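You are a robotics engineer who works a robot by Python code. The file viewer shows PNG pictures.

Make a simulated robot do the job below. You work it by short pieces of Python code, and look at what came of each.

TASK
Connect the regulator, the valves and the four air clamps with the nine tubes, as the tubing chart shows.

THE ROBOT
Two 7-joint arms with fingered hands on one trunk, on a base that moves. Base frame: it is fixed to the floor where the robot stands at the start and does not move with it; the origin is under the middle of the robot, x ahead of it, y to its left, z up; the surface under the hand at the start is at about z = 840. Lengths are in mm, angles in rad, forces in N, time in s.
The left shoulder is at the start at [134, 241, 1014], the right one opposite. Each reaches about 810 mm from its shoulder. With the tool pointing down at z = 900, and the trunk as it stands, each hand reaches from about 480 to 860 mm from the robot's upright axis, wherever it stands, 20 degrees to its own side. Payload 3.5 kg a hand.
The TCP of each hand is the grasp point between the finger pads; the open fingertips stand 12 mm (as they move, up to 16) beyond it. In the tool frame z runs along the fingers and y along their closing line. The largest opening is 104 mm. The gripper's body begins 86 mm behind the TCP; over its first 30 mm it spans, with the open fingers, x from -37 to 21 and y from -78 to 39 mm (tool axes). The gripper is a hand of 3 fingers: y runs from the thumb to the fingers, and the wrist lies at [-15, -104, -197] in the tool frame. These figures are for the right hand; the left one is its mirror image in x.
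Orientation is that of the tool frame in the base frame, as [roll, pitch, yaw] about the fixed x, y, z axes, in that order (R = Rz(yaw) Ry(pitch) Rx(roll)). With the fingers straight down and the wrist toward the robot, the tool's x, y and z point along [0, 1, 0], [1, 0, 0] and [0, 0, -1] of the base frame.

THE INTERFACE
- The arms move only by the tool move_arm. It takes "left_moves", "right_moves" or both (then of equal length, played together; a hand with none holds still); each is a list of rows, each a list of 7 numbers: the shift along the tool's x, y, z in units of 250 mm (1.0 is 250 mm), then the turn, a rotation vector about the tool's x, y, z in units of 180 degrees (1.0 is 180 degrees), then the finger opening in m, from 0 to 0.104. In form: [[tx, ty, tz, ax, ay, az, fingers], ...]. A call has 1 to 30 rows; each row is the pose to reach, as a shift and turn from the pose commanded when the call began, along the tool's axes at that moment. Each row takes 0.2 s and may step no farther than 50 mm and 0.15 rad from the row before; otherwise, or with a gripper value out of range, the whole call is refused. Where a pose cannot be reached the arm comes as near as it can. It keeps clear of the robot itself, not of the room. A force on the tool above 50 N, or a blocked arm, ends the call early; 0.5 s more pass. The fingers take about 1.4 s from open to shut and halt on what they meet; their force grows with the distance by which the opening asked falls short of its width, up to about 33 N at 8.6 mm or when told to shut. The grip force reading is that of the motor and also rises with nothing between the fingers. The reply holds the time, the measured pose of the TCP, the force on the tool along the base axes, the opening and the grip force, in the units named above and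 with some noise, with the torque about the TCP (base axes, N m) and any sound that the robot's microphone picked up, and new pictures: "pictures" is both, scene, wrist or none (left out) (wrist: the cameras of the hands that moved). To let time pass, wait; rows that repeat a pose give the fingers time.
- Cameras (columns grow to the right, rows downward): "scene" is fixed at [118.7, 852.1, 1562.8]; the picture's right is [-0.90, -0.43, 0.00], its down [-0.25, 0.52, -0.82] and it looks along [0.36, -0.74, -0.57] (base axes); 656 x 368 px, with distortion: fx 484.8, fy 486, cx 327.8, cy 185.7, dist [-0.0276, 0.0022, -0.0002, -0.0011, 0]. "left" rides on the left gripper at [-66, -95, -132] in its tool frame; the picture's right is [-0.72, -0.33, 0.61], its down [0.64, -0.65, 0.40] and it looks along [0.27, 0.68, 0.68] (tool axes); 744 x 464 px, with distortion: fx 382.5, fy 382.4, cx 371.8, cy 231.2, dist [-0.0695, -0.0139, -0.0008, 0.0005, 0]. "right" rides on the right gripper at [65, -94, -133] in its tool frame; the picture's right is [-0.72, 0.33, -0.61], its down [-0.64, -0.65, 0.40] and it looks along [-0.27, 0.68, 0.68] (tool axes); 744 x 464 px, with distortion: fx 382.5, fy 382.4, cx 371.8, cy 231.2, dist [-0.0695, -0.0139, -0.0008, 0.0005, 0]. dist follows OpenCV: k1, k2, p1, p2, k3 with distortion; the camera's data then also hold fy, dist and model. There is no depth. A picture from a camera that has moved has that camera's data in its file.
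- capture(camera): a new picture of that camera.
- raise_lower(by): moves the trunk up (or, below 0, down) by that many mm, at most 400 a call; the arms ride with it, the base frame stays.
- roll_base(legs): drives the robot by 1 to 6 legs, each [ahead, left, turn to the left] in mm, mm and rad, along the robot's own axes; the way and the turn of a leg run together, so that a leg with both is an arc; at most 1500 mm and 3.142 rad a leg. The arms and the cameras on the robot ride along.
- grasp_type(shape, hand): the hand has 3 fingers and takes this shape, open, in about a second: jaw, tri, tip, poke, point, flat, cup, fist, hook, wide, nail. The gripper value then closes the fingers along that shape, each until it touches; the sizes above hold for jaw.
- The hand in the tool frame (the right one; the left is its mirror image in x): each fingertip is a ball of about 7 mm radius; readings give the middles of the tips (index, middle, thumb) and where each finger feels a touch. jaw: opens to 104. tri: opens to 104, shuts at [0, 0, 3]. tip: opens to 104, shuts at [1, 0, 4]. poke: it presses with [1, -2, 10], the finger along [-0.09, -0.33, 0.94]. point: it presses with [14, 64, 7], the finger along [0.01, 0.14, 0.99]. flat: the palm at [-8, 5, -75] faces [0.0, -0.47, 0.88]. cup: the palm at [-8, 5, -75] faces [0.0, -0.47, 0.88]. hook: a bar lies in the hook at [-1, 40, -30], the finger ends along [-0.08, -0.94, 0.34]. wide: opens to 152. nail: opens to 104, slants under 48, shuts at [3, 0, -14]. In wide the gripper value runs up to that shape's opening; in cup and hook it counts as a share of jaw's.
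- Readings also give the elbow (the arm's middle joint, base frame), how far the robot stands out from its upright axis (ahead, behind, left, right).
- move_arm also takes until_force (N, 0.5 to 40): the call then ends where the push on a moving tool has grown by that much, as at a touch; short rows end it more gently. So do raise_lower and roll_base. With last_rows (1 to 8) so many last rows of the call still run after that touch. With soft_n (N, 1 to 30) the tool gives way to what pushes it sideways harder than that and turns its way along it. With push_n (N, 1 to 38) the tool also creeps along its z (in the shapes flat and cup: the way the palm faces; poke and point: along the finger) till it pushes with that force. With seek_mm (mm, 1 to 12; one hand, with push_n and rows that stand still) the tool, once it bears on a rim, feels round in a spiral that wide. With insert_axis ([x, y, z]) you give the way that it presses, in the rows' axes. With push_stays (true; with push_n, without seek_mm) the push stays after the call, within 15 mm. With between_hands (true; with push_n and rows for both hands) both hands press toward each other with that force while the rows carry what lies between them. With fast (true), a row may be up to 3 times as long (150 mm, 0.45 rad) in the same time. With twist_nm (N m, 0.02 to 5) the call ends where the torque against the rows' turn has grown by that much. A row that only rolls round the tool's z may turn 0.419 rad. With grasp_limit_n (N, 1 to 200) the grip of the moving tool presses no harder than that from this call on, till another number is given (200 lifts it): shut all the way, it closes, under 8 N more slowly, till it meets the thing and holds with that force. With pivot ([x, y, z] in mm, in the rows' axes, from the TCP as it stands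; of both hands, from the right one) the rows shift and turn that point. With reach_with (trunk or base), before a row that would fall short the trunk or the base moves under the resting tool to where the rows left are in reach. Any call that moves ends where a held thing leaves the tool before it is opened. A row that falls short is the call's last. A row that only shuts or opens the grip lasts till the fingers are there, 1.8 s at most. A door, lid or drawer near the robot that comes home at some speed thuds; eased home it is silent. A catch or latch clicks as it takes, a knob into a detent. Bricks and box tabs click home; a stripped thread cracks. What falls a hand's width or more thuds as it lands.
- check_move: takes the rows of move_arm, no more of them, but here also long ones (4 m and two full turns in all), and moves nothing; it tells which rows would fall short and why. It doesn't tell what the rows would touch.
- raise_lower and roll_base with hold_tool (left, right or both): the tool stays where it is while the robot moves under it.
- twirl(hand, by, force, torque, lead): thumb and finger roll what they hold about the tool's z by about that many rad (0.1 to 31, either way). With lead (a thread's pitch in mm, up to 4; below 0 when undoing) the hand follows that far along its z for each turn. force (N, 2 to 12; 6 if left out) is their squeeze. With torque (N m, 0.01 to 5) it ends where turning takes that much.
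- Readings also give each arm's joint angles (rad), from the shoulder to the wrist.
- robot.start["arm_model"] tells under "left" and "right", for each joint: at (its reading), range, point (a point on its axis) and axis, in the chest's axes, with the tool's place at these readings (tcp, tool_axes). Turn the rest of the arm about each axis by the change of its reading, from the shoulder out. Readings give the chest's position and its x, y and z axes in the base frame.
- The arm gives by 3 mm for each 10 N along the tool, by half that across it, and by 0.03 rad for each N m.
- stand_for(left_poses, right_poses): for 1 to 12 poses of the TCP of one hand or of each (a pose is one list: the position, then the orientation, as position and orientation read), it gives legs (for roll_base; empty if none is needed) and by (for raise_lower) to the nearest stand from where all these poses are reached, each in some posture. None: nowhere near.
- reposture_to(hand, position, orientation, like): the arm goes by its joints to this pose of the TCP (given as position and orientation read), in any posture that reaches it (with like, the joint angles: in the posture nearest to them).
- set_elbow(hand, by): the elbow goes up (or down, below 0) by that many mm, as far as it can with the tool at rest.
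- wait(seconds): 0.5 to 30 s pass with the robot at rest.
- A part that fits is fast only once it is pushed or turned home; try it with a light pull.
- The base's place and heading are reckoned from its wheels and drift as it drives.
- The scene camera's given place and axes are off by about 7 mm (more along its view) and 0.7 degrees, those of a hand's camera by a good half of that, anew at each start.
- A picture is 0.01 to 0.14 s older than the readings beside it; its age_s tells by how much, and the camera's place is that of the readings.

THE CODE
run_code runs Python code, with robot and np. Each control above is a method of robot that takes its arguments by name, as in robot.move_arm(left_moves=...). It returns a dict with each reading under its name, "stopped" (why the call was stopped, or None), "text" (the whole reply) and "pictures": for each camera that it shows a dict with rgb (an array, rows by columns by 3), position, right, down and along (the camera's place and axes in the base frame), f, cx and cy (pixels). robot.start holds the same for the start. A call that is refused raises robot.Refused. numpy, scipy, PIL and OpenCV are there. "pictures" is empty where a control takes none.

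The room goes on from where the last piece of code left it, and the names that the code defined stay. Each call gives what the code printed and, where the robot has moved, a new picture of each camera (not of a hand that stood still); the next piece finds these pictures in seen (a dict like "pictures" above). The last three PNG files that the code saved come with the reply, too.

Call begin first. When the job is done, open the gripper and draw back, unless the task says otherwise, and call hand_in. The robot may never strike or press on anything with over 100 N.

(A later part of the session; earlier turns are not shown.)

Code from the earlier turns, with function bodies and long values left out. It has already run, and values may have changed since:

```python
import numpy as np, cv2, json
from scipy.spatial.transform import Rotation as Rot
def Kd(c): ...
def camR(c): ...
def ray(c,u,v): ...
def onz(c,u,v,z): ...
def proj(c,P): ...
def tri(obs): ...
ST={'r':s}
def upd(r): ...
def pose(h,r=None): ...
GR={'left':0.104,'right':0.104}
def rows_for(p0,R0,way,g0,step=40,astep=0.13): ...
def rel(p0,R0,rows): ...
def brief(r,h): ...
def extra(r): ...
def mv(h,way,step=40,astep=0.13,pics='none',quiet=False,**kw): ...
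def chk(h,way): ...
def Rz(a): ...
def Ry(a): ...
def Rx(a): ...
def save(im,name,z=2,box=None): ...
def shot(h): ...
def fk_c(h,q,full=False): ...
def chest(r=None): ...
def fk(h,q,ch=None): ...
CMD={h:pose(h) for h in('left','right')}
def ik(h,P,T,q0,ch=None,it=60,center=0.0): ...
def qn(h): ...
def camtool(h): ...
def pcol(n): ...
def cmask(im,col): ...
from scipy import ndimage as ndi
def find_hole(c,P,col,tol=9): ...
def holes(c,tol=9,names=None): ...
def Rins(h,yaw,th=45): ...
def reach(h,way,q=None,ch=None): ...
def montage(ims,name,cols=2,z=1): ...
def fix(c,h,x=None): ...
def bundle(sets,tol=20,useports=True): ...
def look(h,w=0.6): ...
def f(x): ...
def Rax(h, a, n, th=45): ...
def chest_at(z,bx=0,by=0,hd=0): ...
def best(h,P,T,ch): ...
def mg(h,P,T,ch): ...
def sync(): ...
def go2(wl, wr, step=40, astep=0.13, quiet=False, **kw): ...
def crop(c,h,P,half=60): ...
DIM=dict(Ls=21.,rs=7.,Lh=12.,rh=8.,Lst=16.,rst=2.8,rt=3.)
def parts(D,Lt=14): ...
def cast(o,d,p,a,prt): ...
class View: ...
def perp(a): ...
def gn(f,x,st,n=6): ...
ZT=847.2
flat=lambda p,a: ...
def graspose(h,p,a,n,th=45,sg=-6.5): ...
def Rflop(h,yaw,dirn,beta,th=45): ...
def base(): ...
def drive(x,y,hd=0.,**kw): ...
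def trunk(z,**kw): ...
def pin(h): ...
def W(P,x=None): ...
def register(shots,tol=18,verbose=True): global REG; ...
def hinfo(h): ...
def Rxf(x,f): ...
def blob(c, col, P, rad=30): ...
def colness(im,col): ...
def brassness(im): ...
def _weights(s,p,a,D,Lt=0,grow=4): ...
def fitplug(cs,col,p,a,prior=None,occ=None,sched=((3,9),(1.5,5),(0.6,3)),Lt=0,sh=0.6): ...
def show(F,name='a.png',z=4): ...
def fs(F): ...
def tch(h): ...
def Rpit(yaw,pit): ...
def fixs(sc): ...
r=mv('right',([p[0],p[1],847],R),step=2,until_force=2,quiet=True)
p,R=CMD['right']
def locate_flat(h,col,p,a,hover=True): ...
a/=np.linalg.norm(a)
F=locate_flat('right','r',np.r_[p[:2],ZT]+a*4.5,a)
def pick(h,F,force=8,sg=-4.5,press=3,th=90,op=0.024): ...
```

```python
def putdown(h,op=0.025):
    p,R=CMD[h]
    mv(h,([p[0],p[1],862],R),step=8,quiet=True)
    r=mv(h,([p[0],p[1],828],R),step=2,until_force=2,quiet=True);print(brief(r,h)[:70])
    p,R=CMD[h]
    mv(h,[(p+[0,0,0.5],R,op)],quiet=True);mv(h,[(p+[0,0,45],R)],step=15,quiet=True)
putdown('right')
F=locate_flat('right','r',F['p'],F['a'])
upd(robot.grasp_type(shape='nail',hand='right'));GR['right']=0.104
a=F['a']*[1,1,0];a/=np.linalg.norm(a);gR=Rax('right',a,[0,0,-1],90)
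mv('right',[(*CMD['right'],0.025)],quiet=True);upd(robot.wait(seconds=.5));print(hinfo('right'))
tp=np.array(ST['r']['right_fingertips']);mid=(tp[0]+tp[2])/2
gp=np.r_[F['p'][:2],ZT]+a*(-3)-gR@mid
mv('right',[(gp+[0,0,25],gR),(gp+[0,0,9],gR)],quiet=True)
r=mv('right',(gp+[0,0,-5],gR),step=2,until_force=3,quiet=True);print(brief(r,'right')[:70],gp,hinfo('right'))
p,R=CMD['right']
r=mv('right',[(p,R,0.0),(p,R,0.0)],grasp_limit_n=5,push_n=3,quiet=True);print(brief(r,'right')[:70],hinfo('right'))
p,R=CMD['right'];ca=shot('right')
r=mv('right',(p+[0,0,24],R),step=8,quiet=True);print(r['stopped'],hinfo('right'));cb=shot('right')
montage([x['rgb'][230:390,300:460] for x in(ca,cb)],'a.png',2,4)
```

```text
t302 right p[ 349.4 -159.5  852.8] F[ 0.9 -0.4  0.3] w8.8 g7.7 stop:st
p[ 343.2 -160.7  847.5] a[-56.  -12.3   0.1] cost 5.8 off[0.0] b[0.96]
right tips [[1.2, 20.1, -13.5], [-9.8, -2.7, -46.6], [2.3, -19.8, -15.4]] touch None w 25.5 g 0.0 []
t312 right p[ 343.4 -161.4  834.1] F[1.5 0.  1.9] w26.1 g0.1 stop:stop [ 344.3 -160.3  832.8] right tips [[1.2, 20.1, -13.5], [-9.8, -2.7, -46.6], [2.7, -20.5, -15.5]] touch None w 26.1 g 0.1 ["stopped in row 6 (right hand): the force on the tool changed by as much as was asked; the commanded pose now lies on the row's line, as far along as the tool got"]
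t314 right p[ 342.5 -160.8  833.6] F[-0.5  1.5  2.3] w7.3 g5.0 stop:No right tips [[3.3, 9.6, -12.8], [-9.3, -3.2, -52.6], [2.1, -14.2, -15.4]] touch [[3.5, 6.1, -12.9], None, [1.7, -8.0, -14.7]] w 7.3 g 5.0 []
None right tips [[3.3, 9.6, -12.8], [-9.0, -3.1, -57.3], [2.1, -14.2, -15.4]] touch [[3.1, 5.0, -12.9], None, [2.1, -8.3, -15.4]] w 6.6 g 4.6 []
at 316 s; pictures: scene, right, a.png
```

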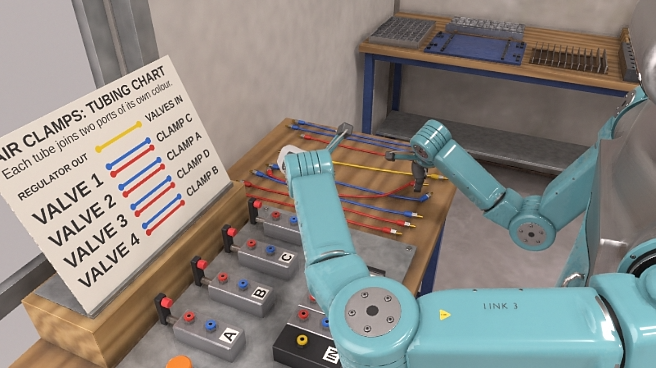

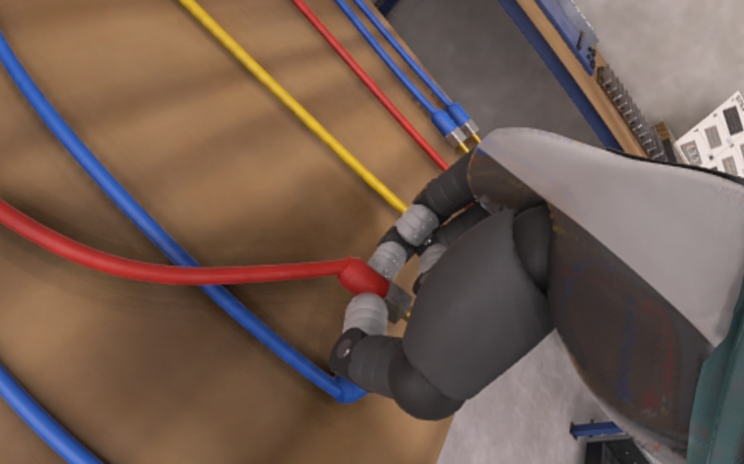

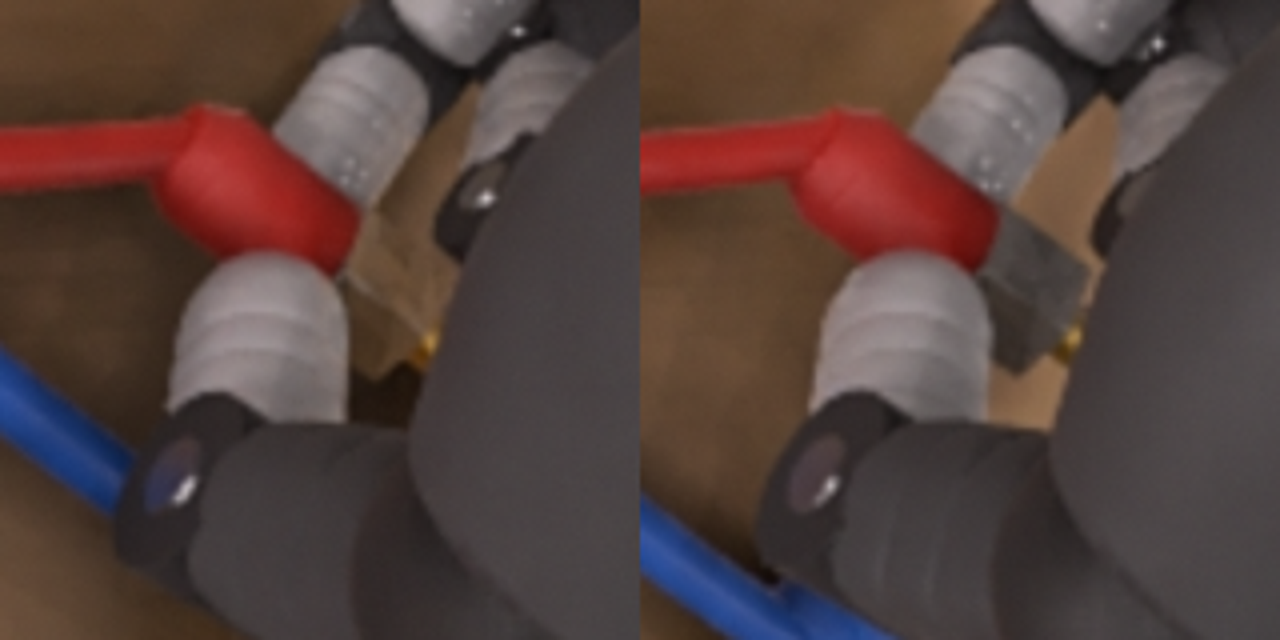

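```python
p,R=CMD['right']
r=mv('right',([p[0],p[1],828],R),step=2,until_force=2,quiet=True);p,R=CMD['right']
mv('right',[(p+[0,0,0.5],R,0.024)],quiet=True);mv('right',[(p+[0,0,70],R)],step=15,quiet=True)
upd(robot.grasp_type(shape='tri',hand='right'));GR['right']=0.104
mv('right',[(*CMD['right'],0.03)],quiet=True)
F=locate_flat('right','r',F['p'],F['a'])
pick('right',F,press=4)
way=[([420,-160,960],Rpit(-55,5)),([520,-170,1100],Rpit(-30,25)),([570,-185,1210],Rpit(-15,45)),([570,-190,1268],Rpit(-10,55))]
print(chk('right',way)[:100])
for w in way:
    r=mv('right',w,step=14,astep=0.08,quiet=True);print(r['stopped'],tch('right'))
    if r['stopped']: break
c=look('left',1.5)
```

```text
p[ 337.8 -160.1  847.5] a[-53.6 -20.2   0.2] cost 5.8 off[0.0] b[0.94]
t329 right p[ 341.1 -158.4  852.4] F[0.  0.1 0.6] w22.9 g0.1 stop:stop [ 341.8 -159.1  850.8] [None, None, [4.6, -22.9, 11.7]]
t330 right p[ 341.1 -157.9  851.9] F[-0.7  0.2  4.5] w9.7 g8.2 stop:No t330 [[9.4, 6.6, 4.0], [-8.6, 4.9, 3.4], [0.7, -9.9, 5.3]] g8.2 w9.7 T[0.05, 0.05, 0.04]
None t332 [[8.8, 7.2, 4.1], [-9.7, 5.2, 4.4], [-0.5, -8.1, 3.1]] g7.6 w9.6 T[0.01, -0.02, -0.03] [[8.3, 12.0, 3.7], [-8.5, 8.9, 3.9], [-0.3, -13.0, 3.1]]
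every row is in reach
right fingertips at the last pose, as now bent (base frame): [[584.0, -182.0, 
None t334 [[8.8, 5.2, 5.4], [-8.4, 5.2, 4.4], [0.2, -7.7, 3.8]] g8.0 w9.0 T[0.0, 0.0, -0.02]
None t337 [[8.5, 5.7, 3.6], [-8.6, 6.2, 4.8], [-0.9, -7.7, 4.3]] g8.0 w8.1 T[-0.02, 0.0, -0.02]
None t339 [[10.3, 6.2, 4.4], [-7.3, 5.1, 4.6], [0.4, -7.9, 3.3]] g7.6 w9.6 T[0.01, 0.0, 0.0]
None t340 [[7.6, 6.4, 4.4], [-7.8, 5.1, 3.8], [-0.1, -8.4, 3.1]] g8.0 w9.6 T[-0.01, -0.02, 0.07]
at 342 s; pictures: scene, right
```

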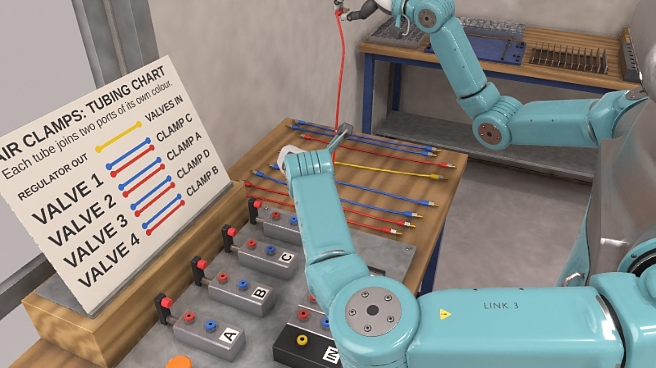

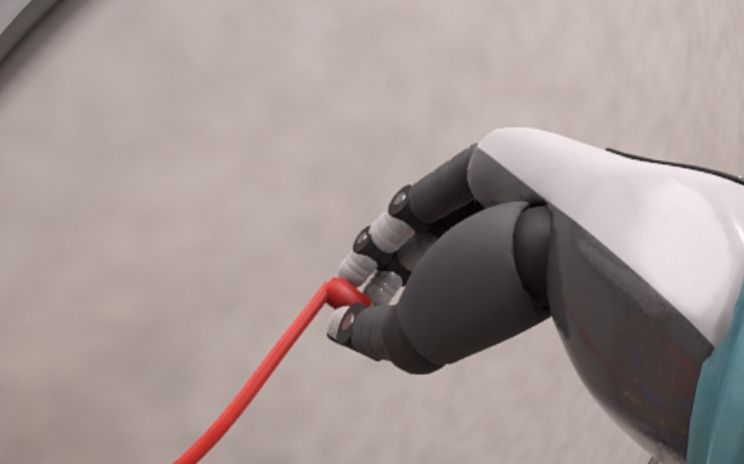

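```python
ims=[c];G=np.array([580,-170,865.])
for z in(1278,1286,1300,1340):
    r=mv('right',([570,-190,z],Rpit(-10,55)),step=3,quiet=True);ims.append(look('left',1.0));print(z,tch('right'))
for i in range(3): ims.append(look('left',0.5))
montage([crop(x,'left',G+[0,0,30],50) for x in ims],'a.png',4,4)
```

```text
1278 t344 [[9.1, 6.2, 4.6], [-7.8, 6.0, 5.0], [0.3, -7.8, 3.7]] g7.6 w8.7 T[-0.04, -0.01, -0.01]
1286 t346 [[9.2, 5.6, 4.2], [-7.9, 5.9, 6.0], [0.1, -8.4, 4.3]] g7.8 w8.7 T[-0.04, -0.04, 0.0]
1300 t349 [[8.8, 5.5, 4.2], [-7.4, 5.9, 5.1], [-0.7, -8.3, 4.6]] g8.1 w7.8 T[-0.01, -0.02, 0.01]
1340 t353 [[9.2, 6.2, 4.4], [-8.4, 5.5, 4.2], [0.5, -8.0, 3.1]] g7.7 w10.0 T[-0.01, -0.01, 0.01]
at 355 s; pictures: scene, right, a.png
```

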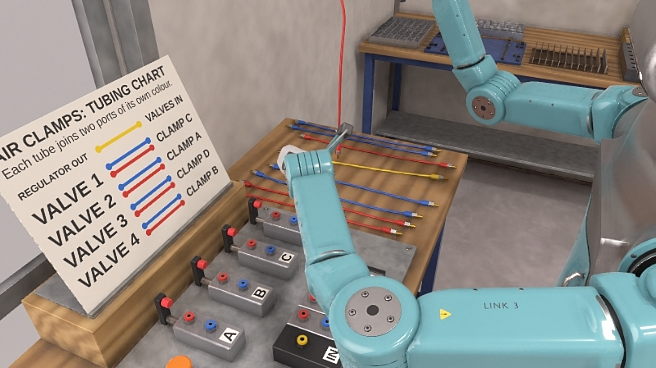

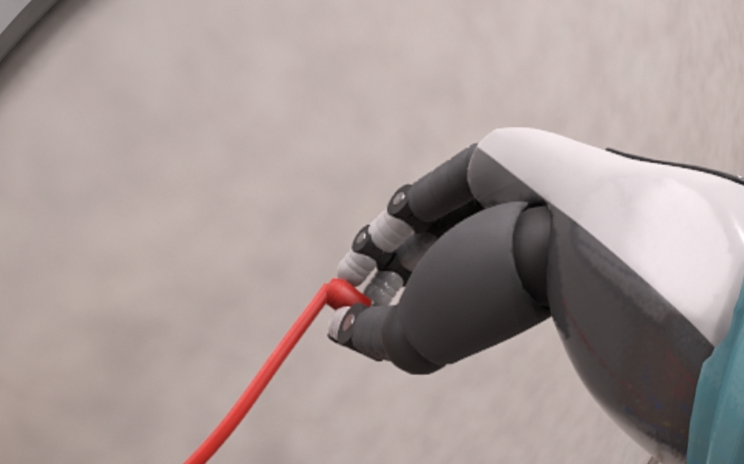

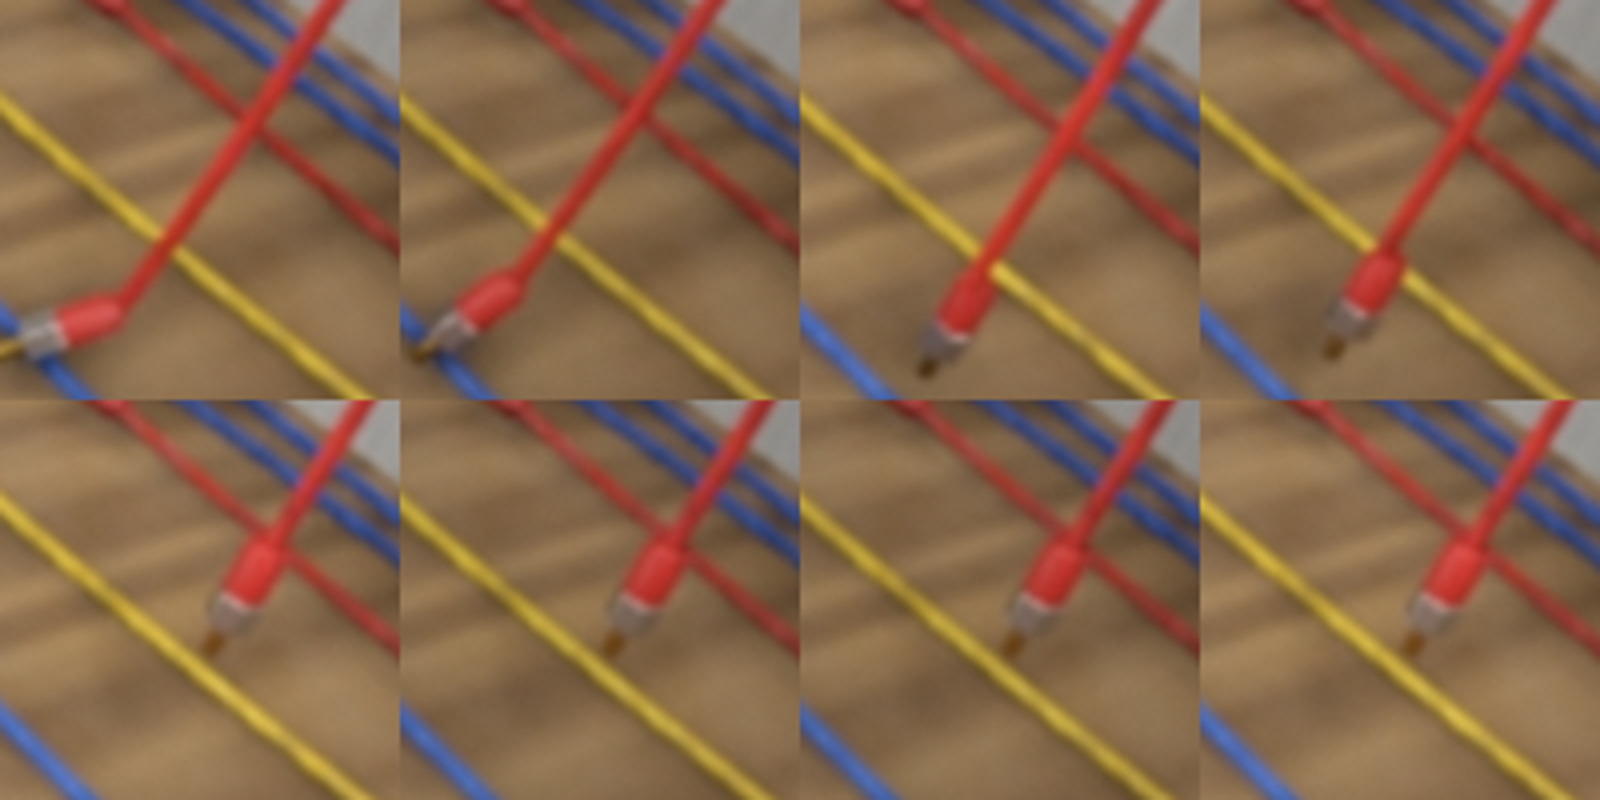

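```python
def vert(p,a): return [a[0]*3,a[1]*3]
def locate_hang(h,col,guess,RB,extra_views=(),op=0.034):
    m=1 if h=='right' else -1
    cs=list(extra_views)
    mv(h,(guess-RB@[25*m,45,65],RB,op),quiet=True);cs.append(fix(look(h),h))
    b=blob(cs[-1],col,guess+[0,0,9],35)
    mv(h,(guess-RB@[5*m,-20,75],RB,op),quiet=True);cs.append(fix(look(h),h))
    return cs
fc=fix(ims[-1],'left');P,R=pose('right');top=P+R@[17,-1,4]
b=blob(fc,'r',np.r_[top[:2],928],30);o,d=ray(fc,b[0],b[1]);t=np.linalg.lstsq(d[:2,None],(top-o)[:2],rcond=None)[0][0];guess=o+d*t-[0,0,9];print(top,guess)
RB=Rins('left',-75,65)
mv('left',(guess-RB@[-25,25,65]+[0,50,60],RB,0.034),quiet=True)
mv('left',(guess-RB@[-25,45,65],RB),quiet=True);ca=fix(look('left'),'left')
mv('left',(guess-RB@[-5,-15,80],RB),quiet=True);cb=fix(look('left'),'left')
cs=[fc,ca,cb];bs=[blob(x,'r',guess+[0,0,9],25) for x in cs];P0,e=tri([(x,b[0],b[1]) for x,b in zip(cs,bs)]);print(P0,e)
F=fitplug(cs,'r',P0-[0,0,9],[0,0,-1],vert);print(fs(F));show(F)
```

```text
[ 578.3 -171.9 1336. ] [ 572.4 -174.5  909.5]
[ 557.6 -142.7  939.1] [1.3, 0.9, 0.6]
p[ 559.3 -145.   927.6] a[ -0.5  -0.2 -57.3] cost 70.9 off[0.2, 0.3, 0.4] b[1.29, 1.69, 1.73]
at 359 s; pictures: scene, left, a.png
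```

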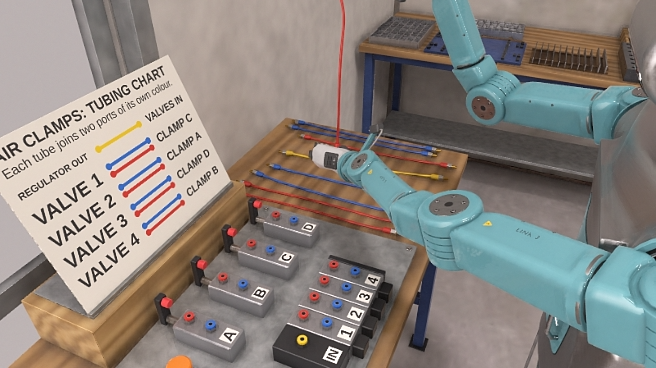

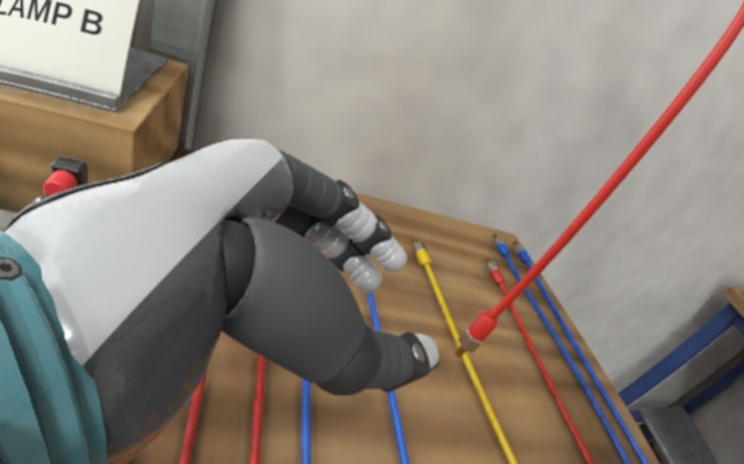

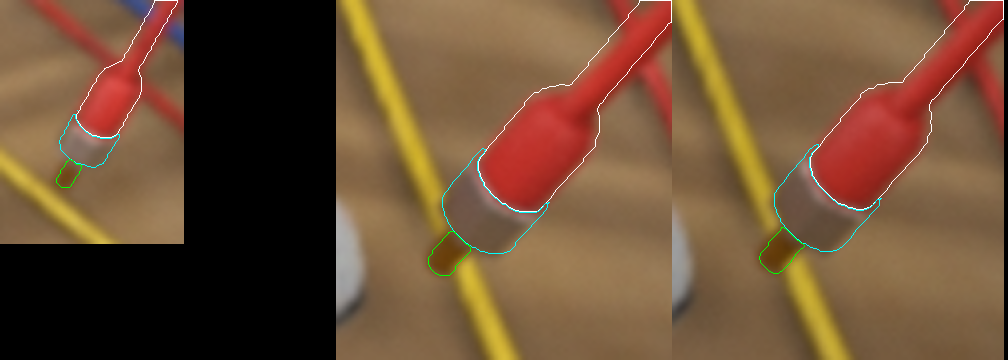

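```python
print(pose('left')[0],guess-RB@[-5,-15,80],ST['r']['left_joint angles'],ST['r']['chest position'],ST['r']['right_joint angles'])
for z in(1130,1200):
  for bx in(-140,-60):
    for by in(100,0,-100):
        ch=chest_at(z,bx,by)
        print(z,bx,by,[mg('left',[560,-150,930],Rins('left',y,65),ch) for y in(-75,-50)],[mg('right',[560,-150,930],Rins('right',y,65),ch) for y in(75,50)],mg('right',[570,-190,1340],Rpit(-10,55),ch),mg('left',[570,-130,1340],Rpit(10,55),ch))
```

```text
[523.9 -52.3 976.6] [567.6 -98.6 938.7] [1.389, -0.41, -1.566, 0.415, 0.428, -0.243, 2.248] [-92.4, 192.5, 1198.7] [1.367, 0.41, -0.093, 1.464, 0.187, -1.086, 0.136]
1130 -140 100 ['  - ', '  - '] ['1.17', '0.87'] 0.89   - 
1130 -140 0 ['0.35', '0.15'] ['1.12', '0.83'] 0.76   - 
1130 -140 -100 ['0.68', '0.36'] ['0.98', '0.62'] 0.65 0.24
1130 -60 100 ['0.15', '  - '] ['0.84', '0.52'] 0.69   - 
1130 -60 0 ['0.45', '0.20'] ['0.71', '0.48'] 0.51   - 
1130 -60 -100 ['0.75', '0.41'] ['0.70', '0.56'] 0.41 0.38
1200 -140 100 ['  - ', '  - '] ['0.83', '1.05'] 0.99   - 
1200 -140 0 ['0.17', '0.00'] ['0.92', '0.79'] 0.82   - 
1200 -140 -100 ['0.57', '0.29'] ['0.84', '0.53'] 0.67 0.26
1200 -60 100 ['0.03', '  - '] ['1.12', '0.77'] 0.62   - 
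1200 -60 0 ['0.36', '0.16'] ['0.98', '0.73'] 0.58 0.01
1200 -60 -100 ['0.70', '0.36'] ['0.97', '0.60'] 0.44 0.40
at 359 s; pictures: none, as the robot has not moved
```

```python
sync();mv('left',([500,40,1000],RB))
drive(-110,-110,hold_tool='both');print(tch('right'),pose('right')[0],pose('left')[0],ST['r']['left_joint angles'])
ims=[look('left',0.5) for i in range(4)]
montage([crop(x,'left',F['p'],50) for x in ims],'a.png',4,4)
```

```text
t360 left p[ 499.9   39.5 1001.6] F[-0.5  0.6  0.3] w31.9 g0.0 stop:None
base [-110.7, -97.8, 0.003] None []
t367 [[8.7, 6.2, 4.7], [-9.1, 5.1, 4.0], [-0.9, -8.1, 4.7]] g8.3 w8.3 T[0.0, 0.01, 0.03] [ 570.3 -181.9 1340. ] [ 498.1   46.7 1001.5] [1.388, 0.96, -1.571, 1.747, 0.351, -0.225, 2.346]
at 369 s; pictures: scene, right, left, a.png
```

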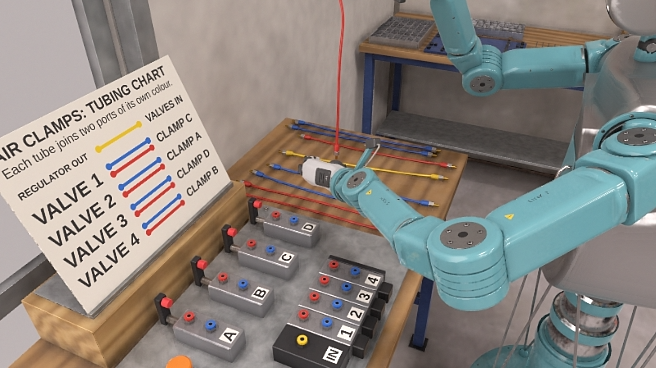

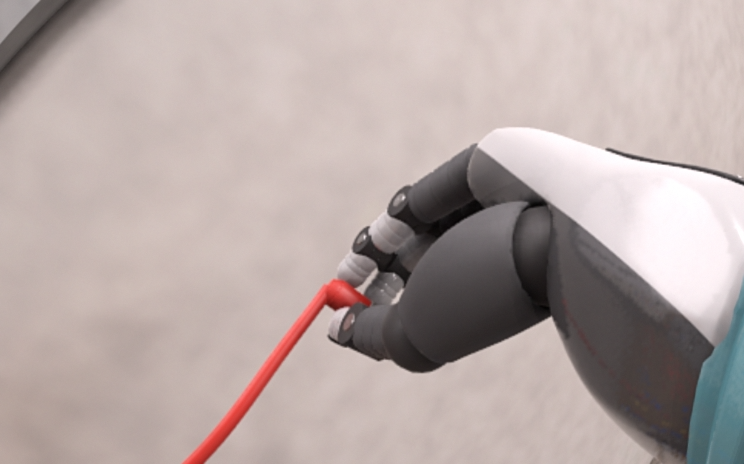

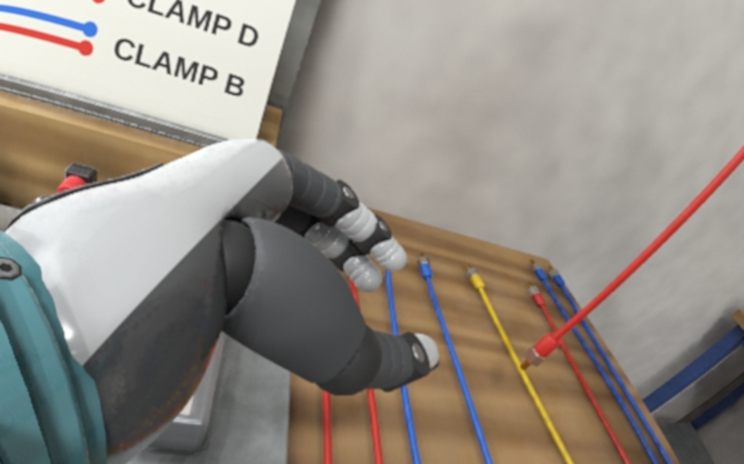

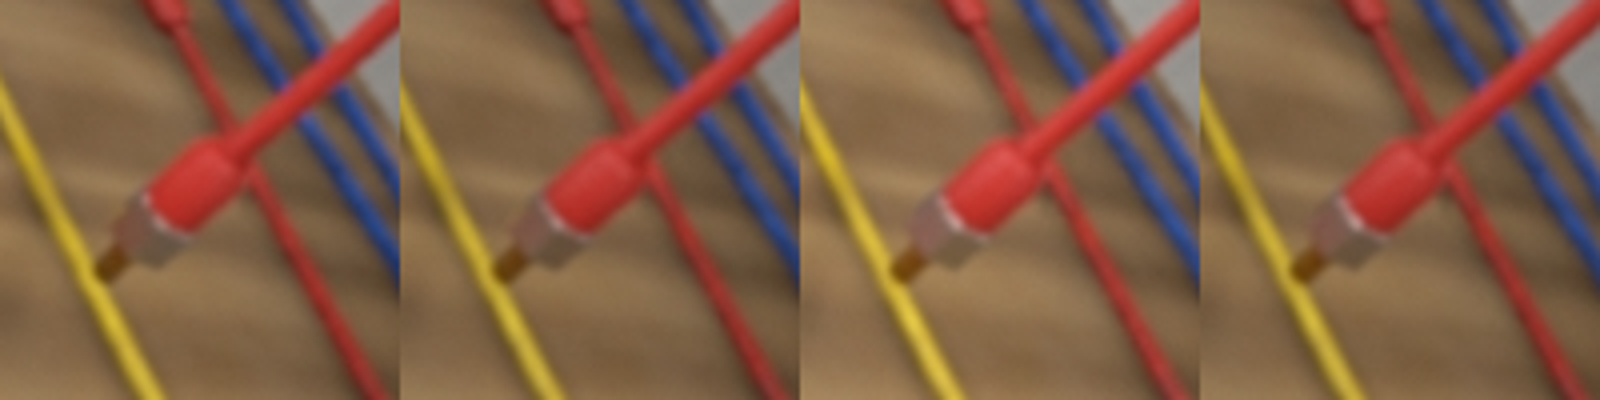

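```python
def mv(h,way,step=40,astep=0.13,pics='none',quiet=False,strict=True,**kw):
    if not isinstance(way,list): way=[way]
    rows=rows_for(*CMD[h],way,GR[h],step,astep);r=None
    while rows:
        ch,rows=rows[:30],rows[30:]
        r=upd(robot.move_arm(**{h+'_moves':rel(*CMD[h],ch)},pictures=pics if not rows else 'none',**kw))
        GR[h]=ch[-1][2];p,R=pose(h,r)
        err=np.linalg.norm(p-ch[-1][0]);aerr=Rot.from_matrix(R.T@ch[-1][1]).magnitude()
        ex=[l for l in extra(r) if 'allow a turn' not in l and '_touch' not in l and 'mean force' not in l and 'changed by as much' not in l]
        if ex: print('  >',ex)
        soft='push_n' in kw or 'soft_n' in kw or ('until_force' in kw and r['stopped'] and 'changed by as much' in r['stopped'])
        if r['stopped'] or soft or err>8 or aerr>0.06:
            CMD[h]=(p,R)
            if not soft:
                print('  !',h,round(err,1),round(aerr,3),r['stopped'],p,r[h+'_joint angles'])
                if strict: raise RuntimeError('move fell short')
            break
        CMD[h]=(ch[-1][0],ch[-1][1])
    if not quiet: print(brief(r,h))
    return r
def servo(h,p,R,tol=0.7,n=2):
    # correct the command by the measured error
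    for i in range(n+1):
        upd(robot.wait(seconds=0.5));q,Q=pose(h);e=p-q;E=R@Q.T
        if (np.linalg.norm(e)<tol and Rot.from_matrix(E).magnitude()<0.012) or i==n: break
        mv(h,(CMD[h][0]+e,E@CMD[h][1]),quiet=True)
    return e
g=F['p']
mv('left',(g-RB@[-25,45,65],RB),quiet=True);ca=fix(look('left'),'left')
mv('left',(g-RB@[-5,-15,80],RB),quiet=True);cb=fix(look('left'),'left')
cs=[ca,cb];bs=[blob(x,'r',g+[0,0,9],25) for x in cs];P0,e=tri([(x,b[0],b[1]) for x,b in zip(cs,bs)]);print(P0,e)
F=fitplug(cs,'r',P0-[0,0,9],[0,0,-1],vert);print(fs(F));show(F)
def airpose(h,p,R,sg=-6,z0=0.5): return p+[0,0,-sg]-R@np.array([0.3*(1 if h=='right' else -1),-0.8,z0])
gp=airpose('left',F['p'],RB);n=np.array([np.cos(np.radians(-75)),np.sin(np.radians(-75)),0])
mv('left',[(gp-n*35,RB,0.03)],quiet=True);mv('left',[(gp,RB)],step=12,quiet=True);print(servo('left',gp,RB));c=shot('left');print(hinfo('left'),ST['r']['left_elbow'])
save(c,'b.png',4,(290,210,490,400))
```

```text
[ 562.1 -142.9  932.8] [0.5, 0.5]
p[ 562.  -143.5  923.5] a[ -1.4  -3.9 -57.2] cost 49.5 off[0.4, 0.4] b[1.71, 1.77]
[-0.1 -0.9 -0.2]
left tips [[-9.3, 22.1, 4.5], [8.6, 21.9, 2.7], [-0.3, -23.3, 3.2]] touch None w 28.8 g 0.0 [] [220.7, 201.1, 1065.6]
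at 377 s; pictures: scene, left, a.png, b.png
```

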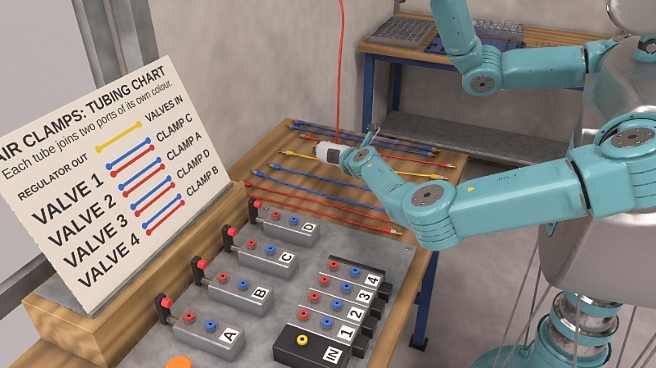

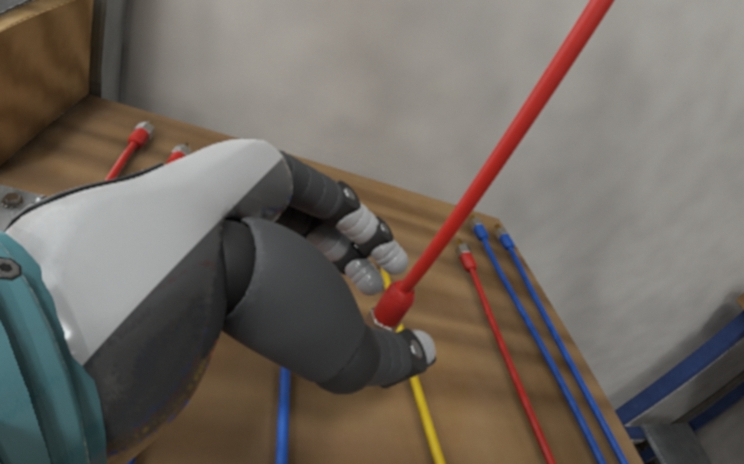

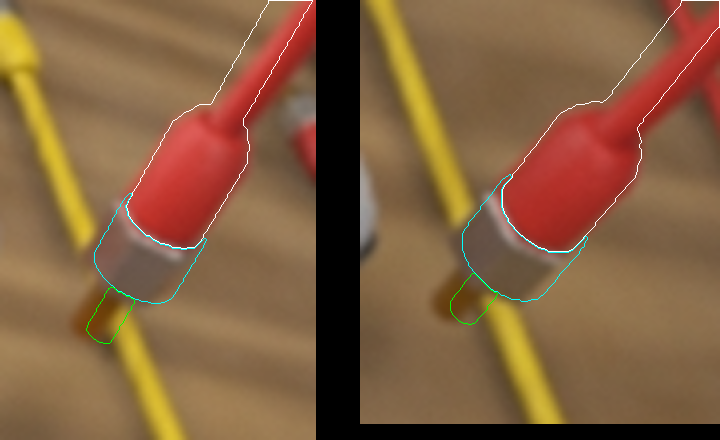

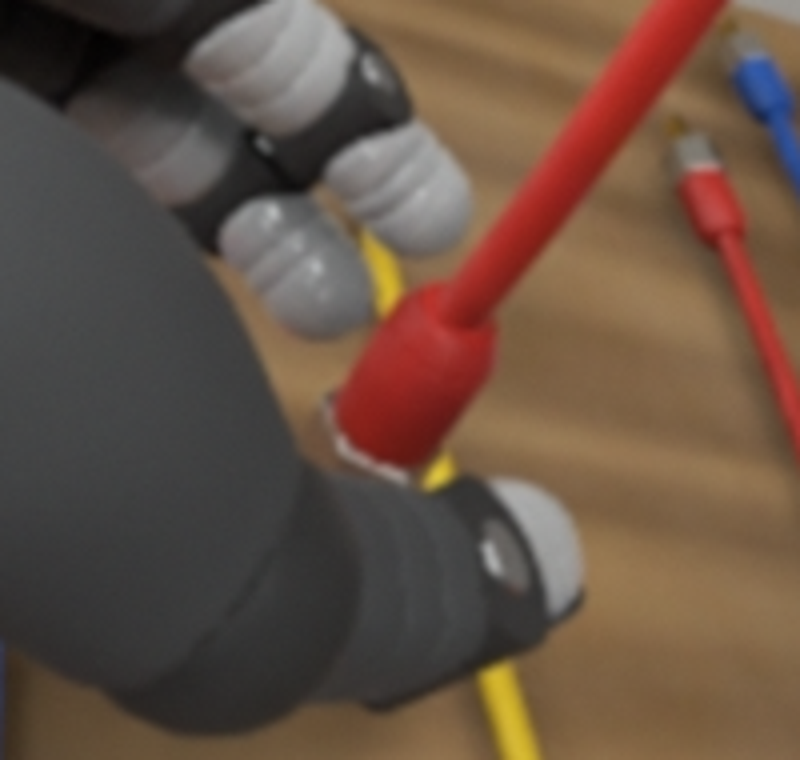

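```python
def brassness(im):
    f=im.astype(np.float32);R,G,B=f[...,0],f[...,1],f[...,2];gr=(G+1)/(R+1)
    return np.clip(np.minimum(np.minimum(((G-B)/(G+25)-0.31)/(0.46-0.31),(gr-0.5)/0.1),1),0,1)
def yelmask(im):
    f=im.astype(np.float32);R,G,B=f[...,0],f[...,1],f[...,2]
    m=(G>0.78*R)&((G-B)/(G+25)>0.42)&(G>105);return ndi.binary_dilation(m,iterations=2)
def handcaps(h,r=None):
    r=r or ST['r'];P,R=pose(h,r);t=np.array(r[h+'_fingertips']);m=1 if h=='right' else -1;caps=[]
    th=t[2];ip=th+[2*m,-12.5,-21];mc=np.array([8*m,th[1]*0.3-34,-52]);caps+=[(th,ip,8.3),(ip,mc,9.5),(mc,np.array([5*m,-45,-85]),19)]
    for k in(0,1):
        d=t[k]+[0,11,-16];pp=t[k]+[0,21,-40];caps+=[(t[k],d,7.3),(d,pp,8.3),(pp,np.array([t[k][0],26,-88]),9)]
    return [(P+R@a,P+R@b,rr) for a,b,rr in caps]
def occf(caps,p,a,grow=1.0):
    def f(v):
        dist=np.linalg.norm(p-v.o);m=np.zeros(len(v.d),bool)
        tp=cast(v.o,v.d,p,a,parts(DIM,25))[1];tp=np.where(np.isfinite(tp),tp,dist-4)
        for A,B,rr in caps:
            for t in np.linspace(0,1,max(2,int(np.linalg.norm(B-A)/4))):
                C=A+(B-A)*t-v.o;al=v.d@C;d2=C@C-al**2;hit=d2<(rr+grow)**2
                m|=hit&(al-np.sqrt(np.maximum(rr**2-d2,0))<tp-1)
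        return v.dn(m)
    return f
_w0=_weights
def _w1(s,p,a,D,Lt=0,grow=4):
    if s.col!='y':
        ym=yelmask(s.im)
        if ym.sum()>60*s.sc**2: s.occ=ym*1.0 if s.occ is None else np.maximum(s.occ,ym)
    _w0(s,p,a,D,Lt,grow)
View.weights=_w1
def intool(h,F,r=None):
    P,R=pose(h,r);p=R.T@(F['p']-P);a=R.T@F['a'];return p,a
def vert(p,a): return [a[0]*25,a[1]*25]
fc=fix(c,'left')
F2=fitplug([ca,cb,fc],'r',F['p'],[0,0,-1],vert,occ=[None,None,occf(handcaps('left'),F['p'],np.array([0,0,-1.]))],sched=((1.5,5),(0.6,3)));print(fs(F2));show(F2)
p,a=intool('left',F2);print('pinch point in tool',p-6*a,np.degrees(np.arccos(a[2])))
```

```text
p[ 562.8 -143.4  922.7] a[ -1.    0.6 -57.3] cost 7.9 off[0.3, 0.3, 0.1] b[0.74, 0.76, 0.0]
pinch point in tool [ 0.2 -0.2  1.9] 65.76476196661977
at 377 s; pictures: a.png
```

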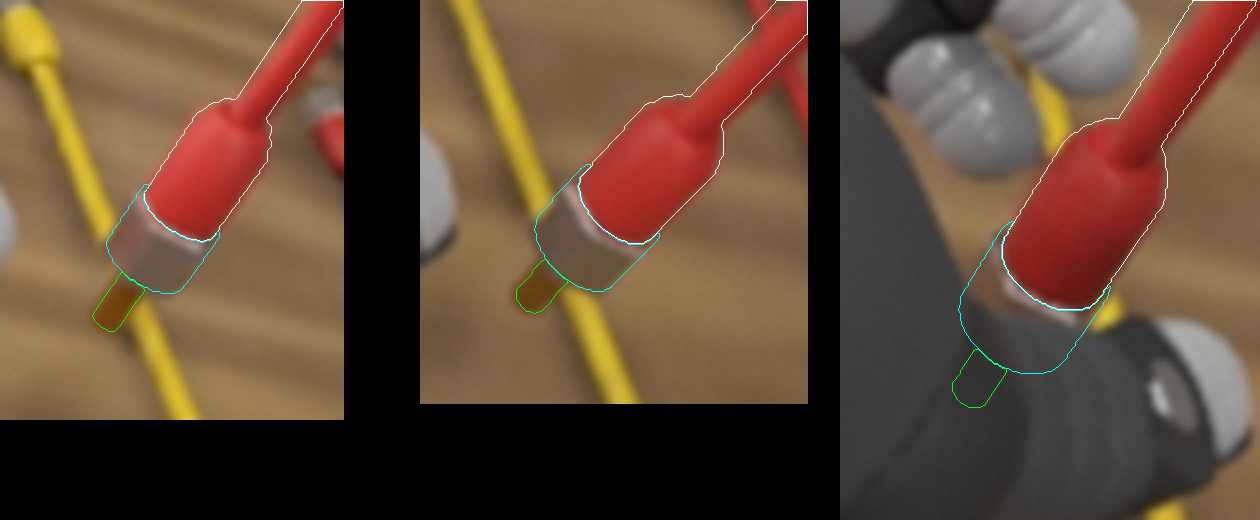

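```python
P,R=pose('left');gp=airpose('left',F2['p'],RB);mv('left',(CMD['left'][0]+gp-P,CMD['left'][1]),quiet=True)
ims=[]
for f in(6,10,15,20):
    mv('left',[(*CMD['left'],0.0),(*CMD['left'],0.0)],grasp_limit_n=f,quiet=True);upd(robot.wait(seconds=1.0));print(f,tch('left'),ST['r']['left_fingertips']);ims.append(shot('left'))
    if ST['r']['left_width']<5: break
montage([x['rgb'][230:380,320:470] for x in ims],'a.png',4,3)
```

```text
6 t380 [[-7.2, 6.0, -2.4], [7.9, 5.1, 4.4], [1.8, -7.1, 3.0]] g6.2 w6.1 T[0.01, -0.02, 0.03] [[-9.1, 9.1, 4.8], [9.3, 10.5, 3.6], [-0.1, -11.9, 2.6]]
10 t382 [[-7.5, 6.1, -2.4], [7.9, 6.1, 3.7], [2.0, -7.0, 2.1]] g10.3 w4.9 T[-0.04, 0.04, -0.03] [[-8.9, 6.6, 3.1], [8.2, 10.4, 3.9], [-0.1, -11.9, 2.6]]
at 382 s; pictures: scene, left, a.png
```

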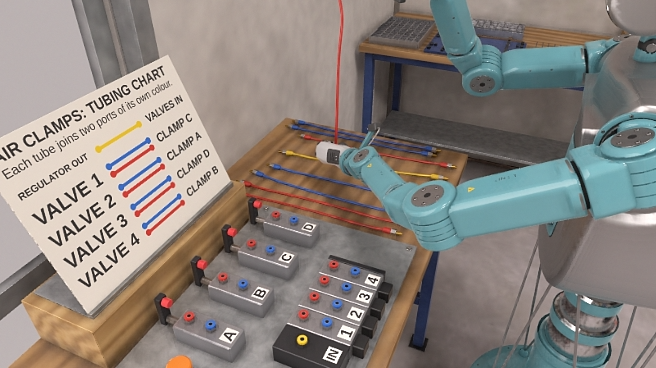

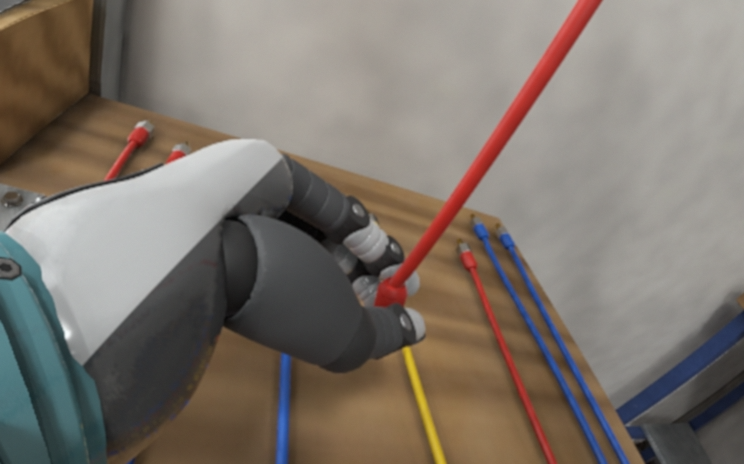

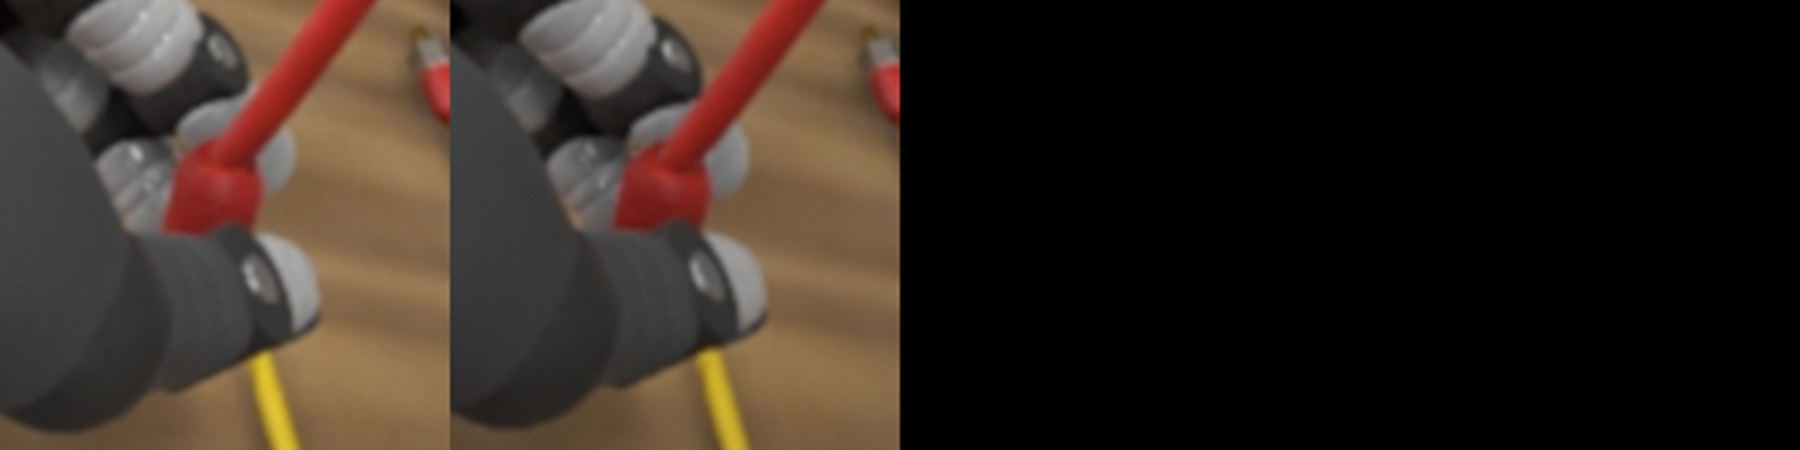

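```python
for f in(14,18,24,33):
    mv('left',[(*CMD['left'],0.0),(*CMD['left'],0.0)],grasp_limit_n=f,quiet=True,strict=False);upd(robot.wait(seconds=2.0));print(f,tch('left'),ST['r']['left_fingertips']);ims.append(shot('left'))
montage([x['rgb'][230:380,320:470] for x in ims],'a.png',3,3);print(tch('right'))
```

```text
14 t384 [[-6.8, 5.9, -2.4], [7.5, 6.3, 3.9], [1.6, -5.9, 1.6]] g13.7 w4.6 T[0.01, -0.03, -0.03] [[-8.9, 6.6, 3.1], [7.0, 9.7, 4.4], [-0.1, -11.3, 3.5]]
18 t387 [[-6.3, 6.2, -5.4], [6.9, 7.6, 3.8], [2.3, -5.8, 3.5]] g18.2 w4.6 T[0.02, -0.02, 0.02] [[-8.4, 5.8, 2.5], [8.2, 10.9, 3.8], [0.1, -9.7, 2.5]]
  > ['stopped in row 2 (left hand): the held thing left the tool; the commanded pose is now the measured one']
  ! left 2.3 0.0 stopped in row 2 (left hand): the held thing left the tool; the commanded pose is now the measured one [ 563.1 -144.9  928. ] [1.225, 0.283, -1.443, 1.152, 0.157, -0.295, 2.367]
24 t390 [None, [15.1, 10.3, -15.0], [1.6, -0.4, -20.3]] g24.3 w0.0 T[-0.01, -0.01, -0.03] [[-8.7, 6.5, 3.7], [11.1, -0.7, 0.6], [0.6, 2.4, 0.8]]
33 t393 [None, [10.3, 12.9, -17.6], [-1.2, 2.1, -21.4]] g33.1 w0.0 T[-0.02, 0.0, 0.0] [[-8.9, 5.3, 3.6], [8.9, -2.8, 0.7], [-1.2, 4.1, 0.3]]
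t393 [[7.9, 6.3, 4.9], [-7.4, 6.0, 3.9], [0.2, -8.6, 4.1]] g7.9 w8.4 T[-0.03, 0.04, -0.02]
at 393 s; pictures: scene, left, a.png
```

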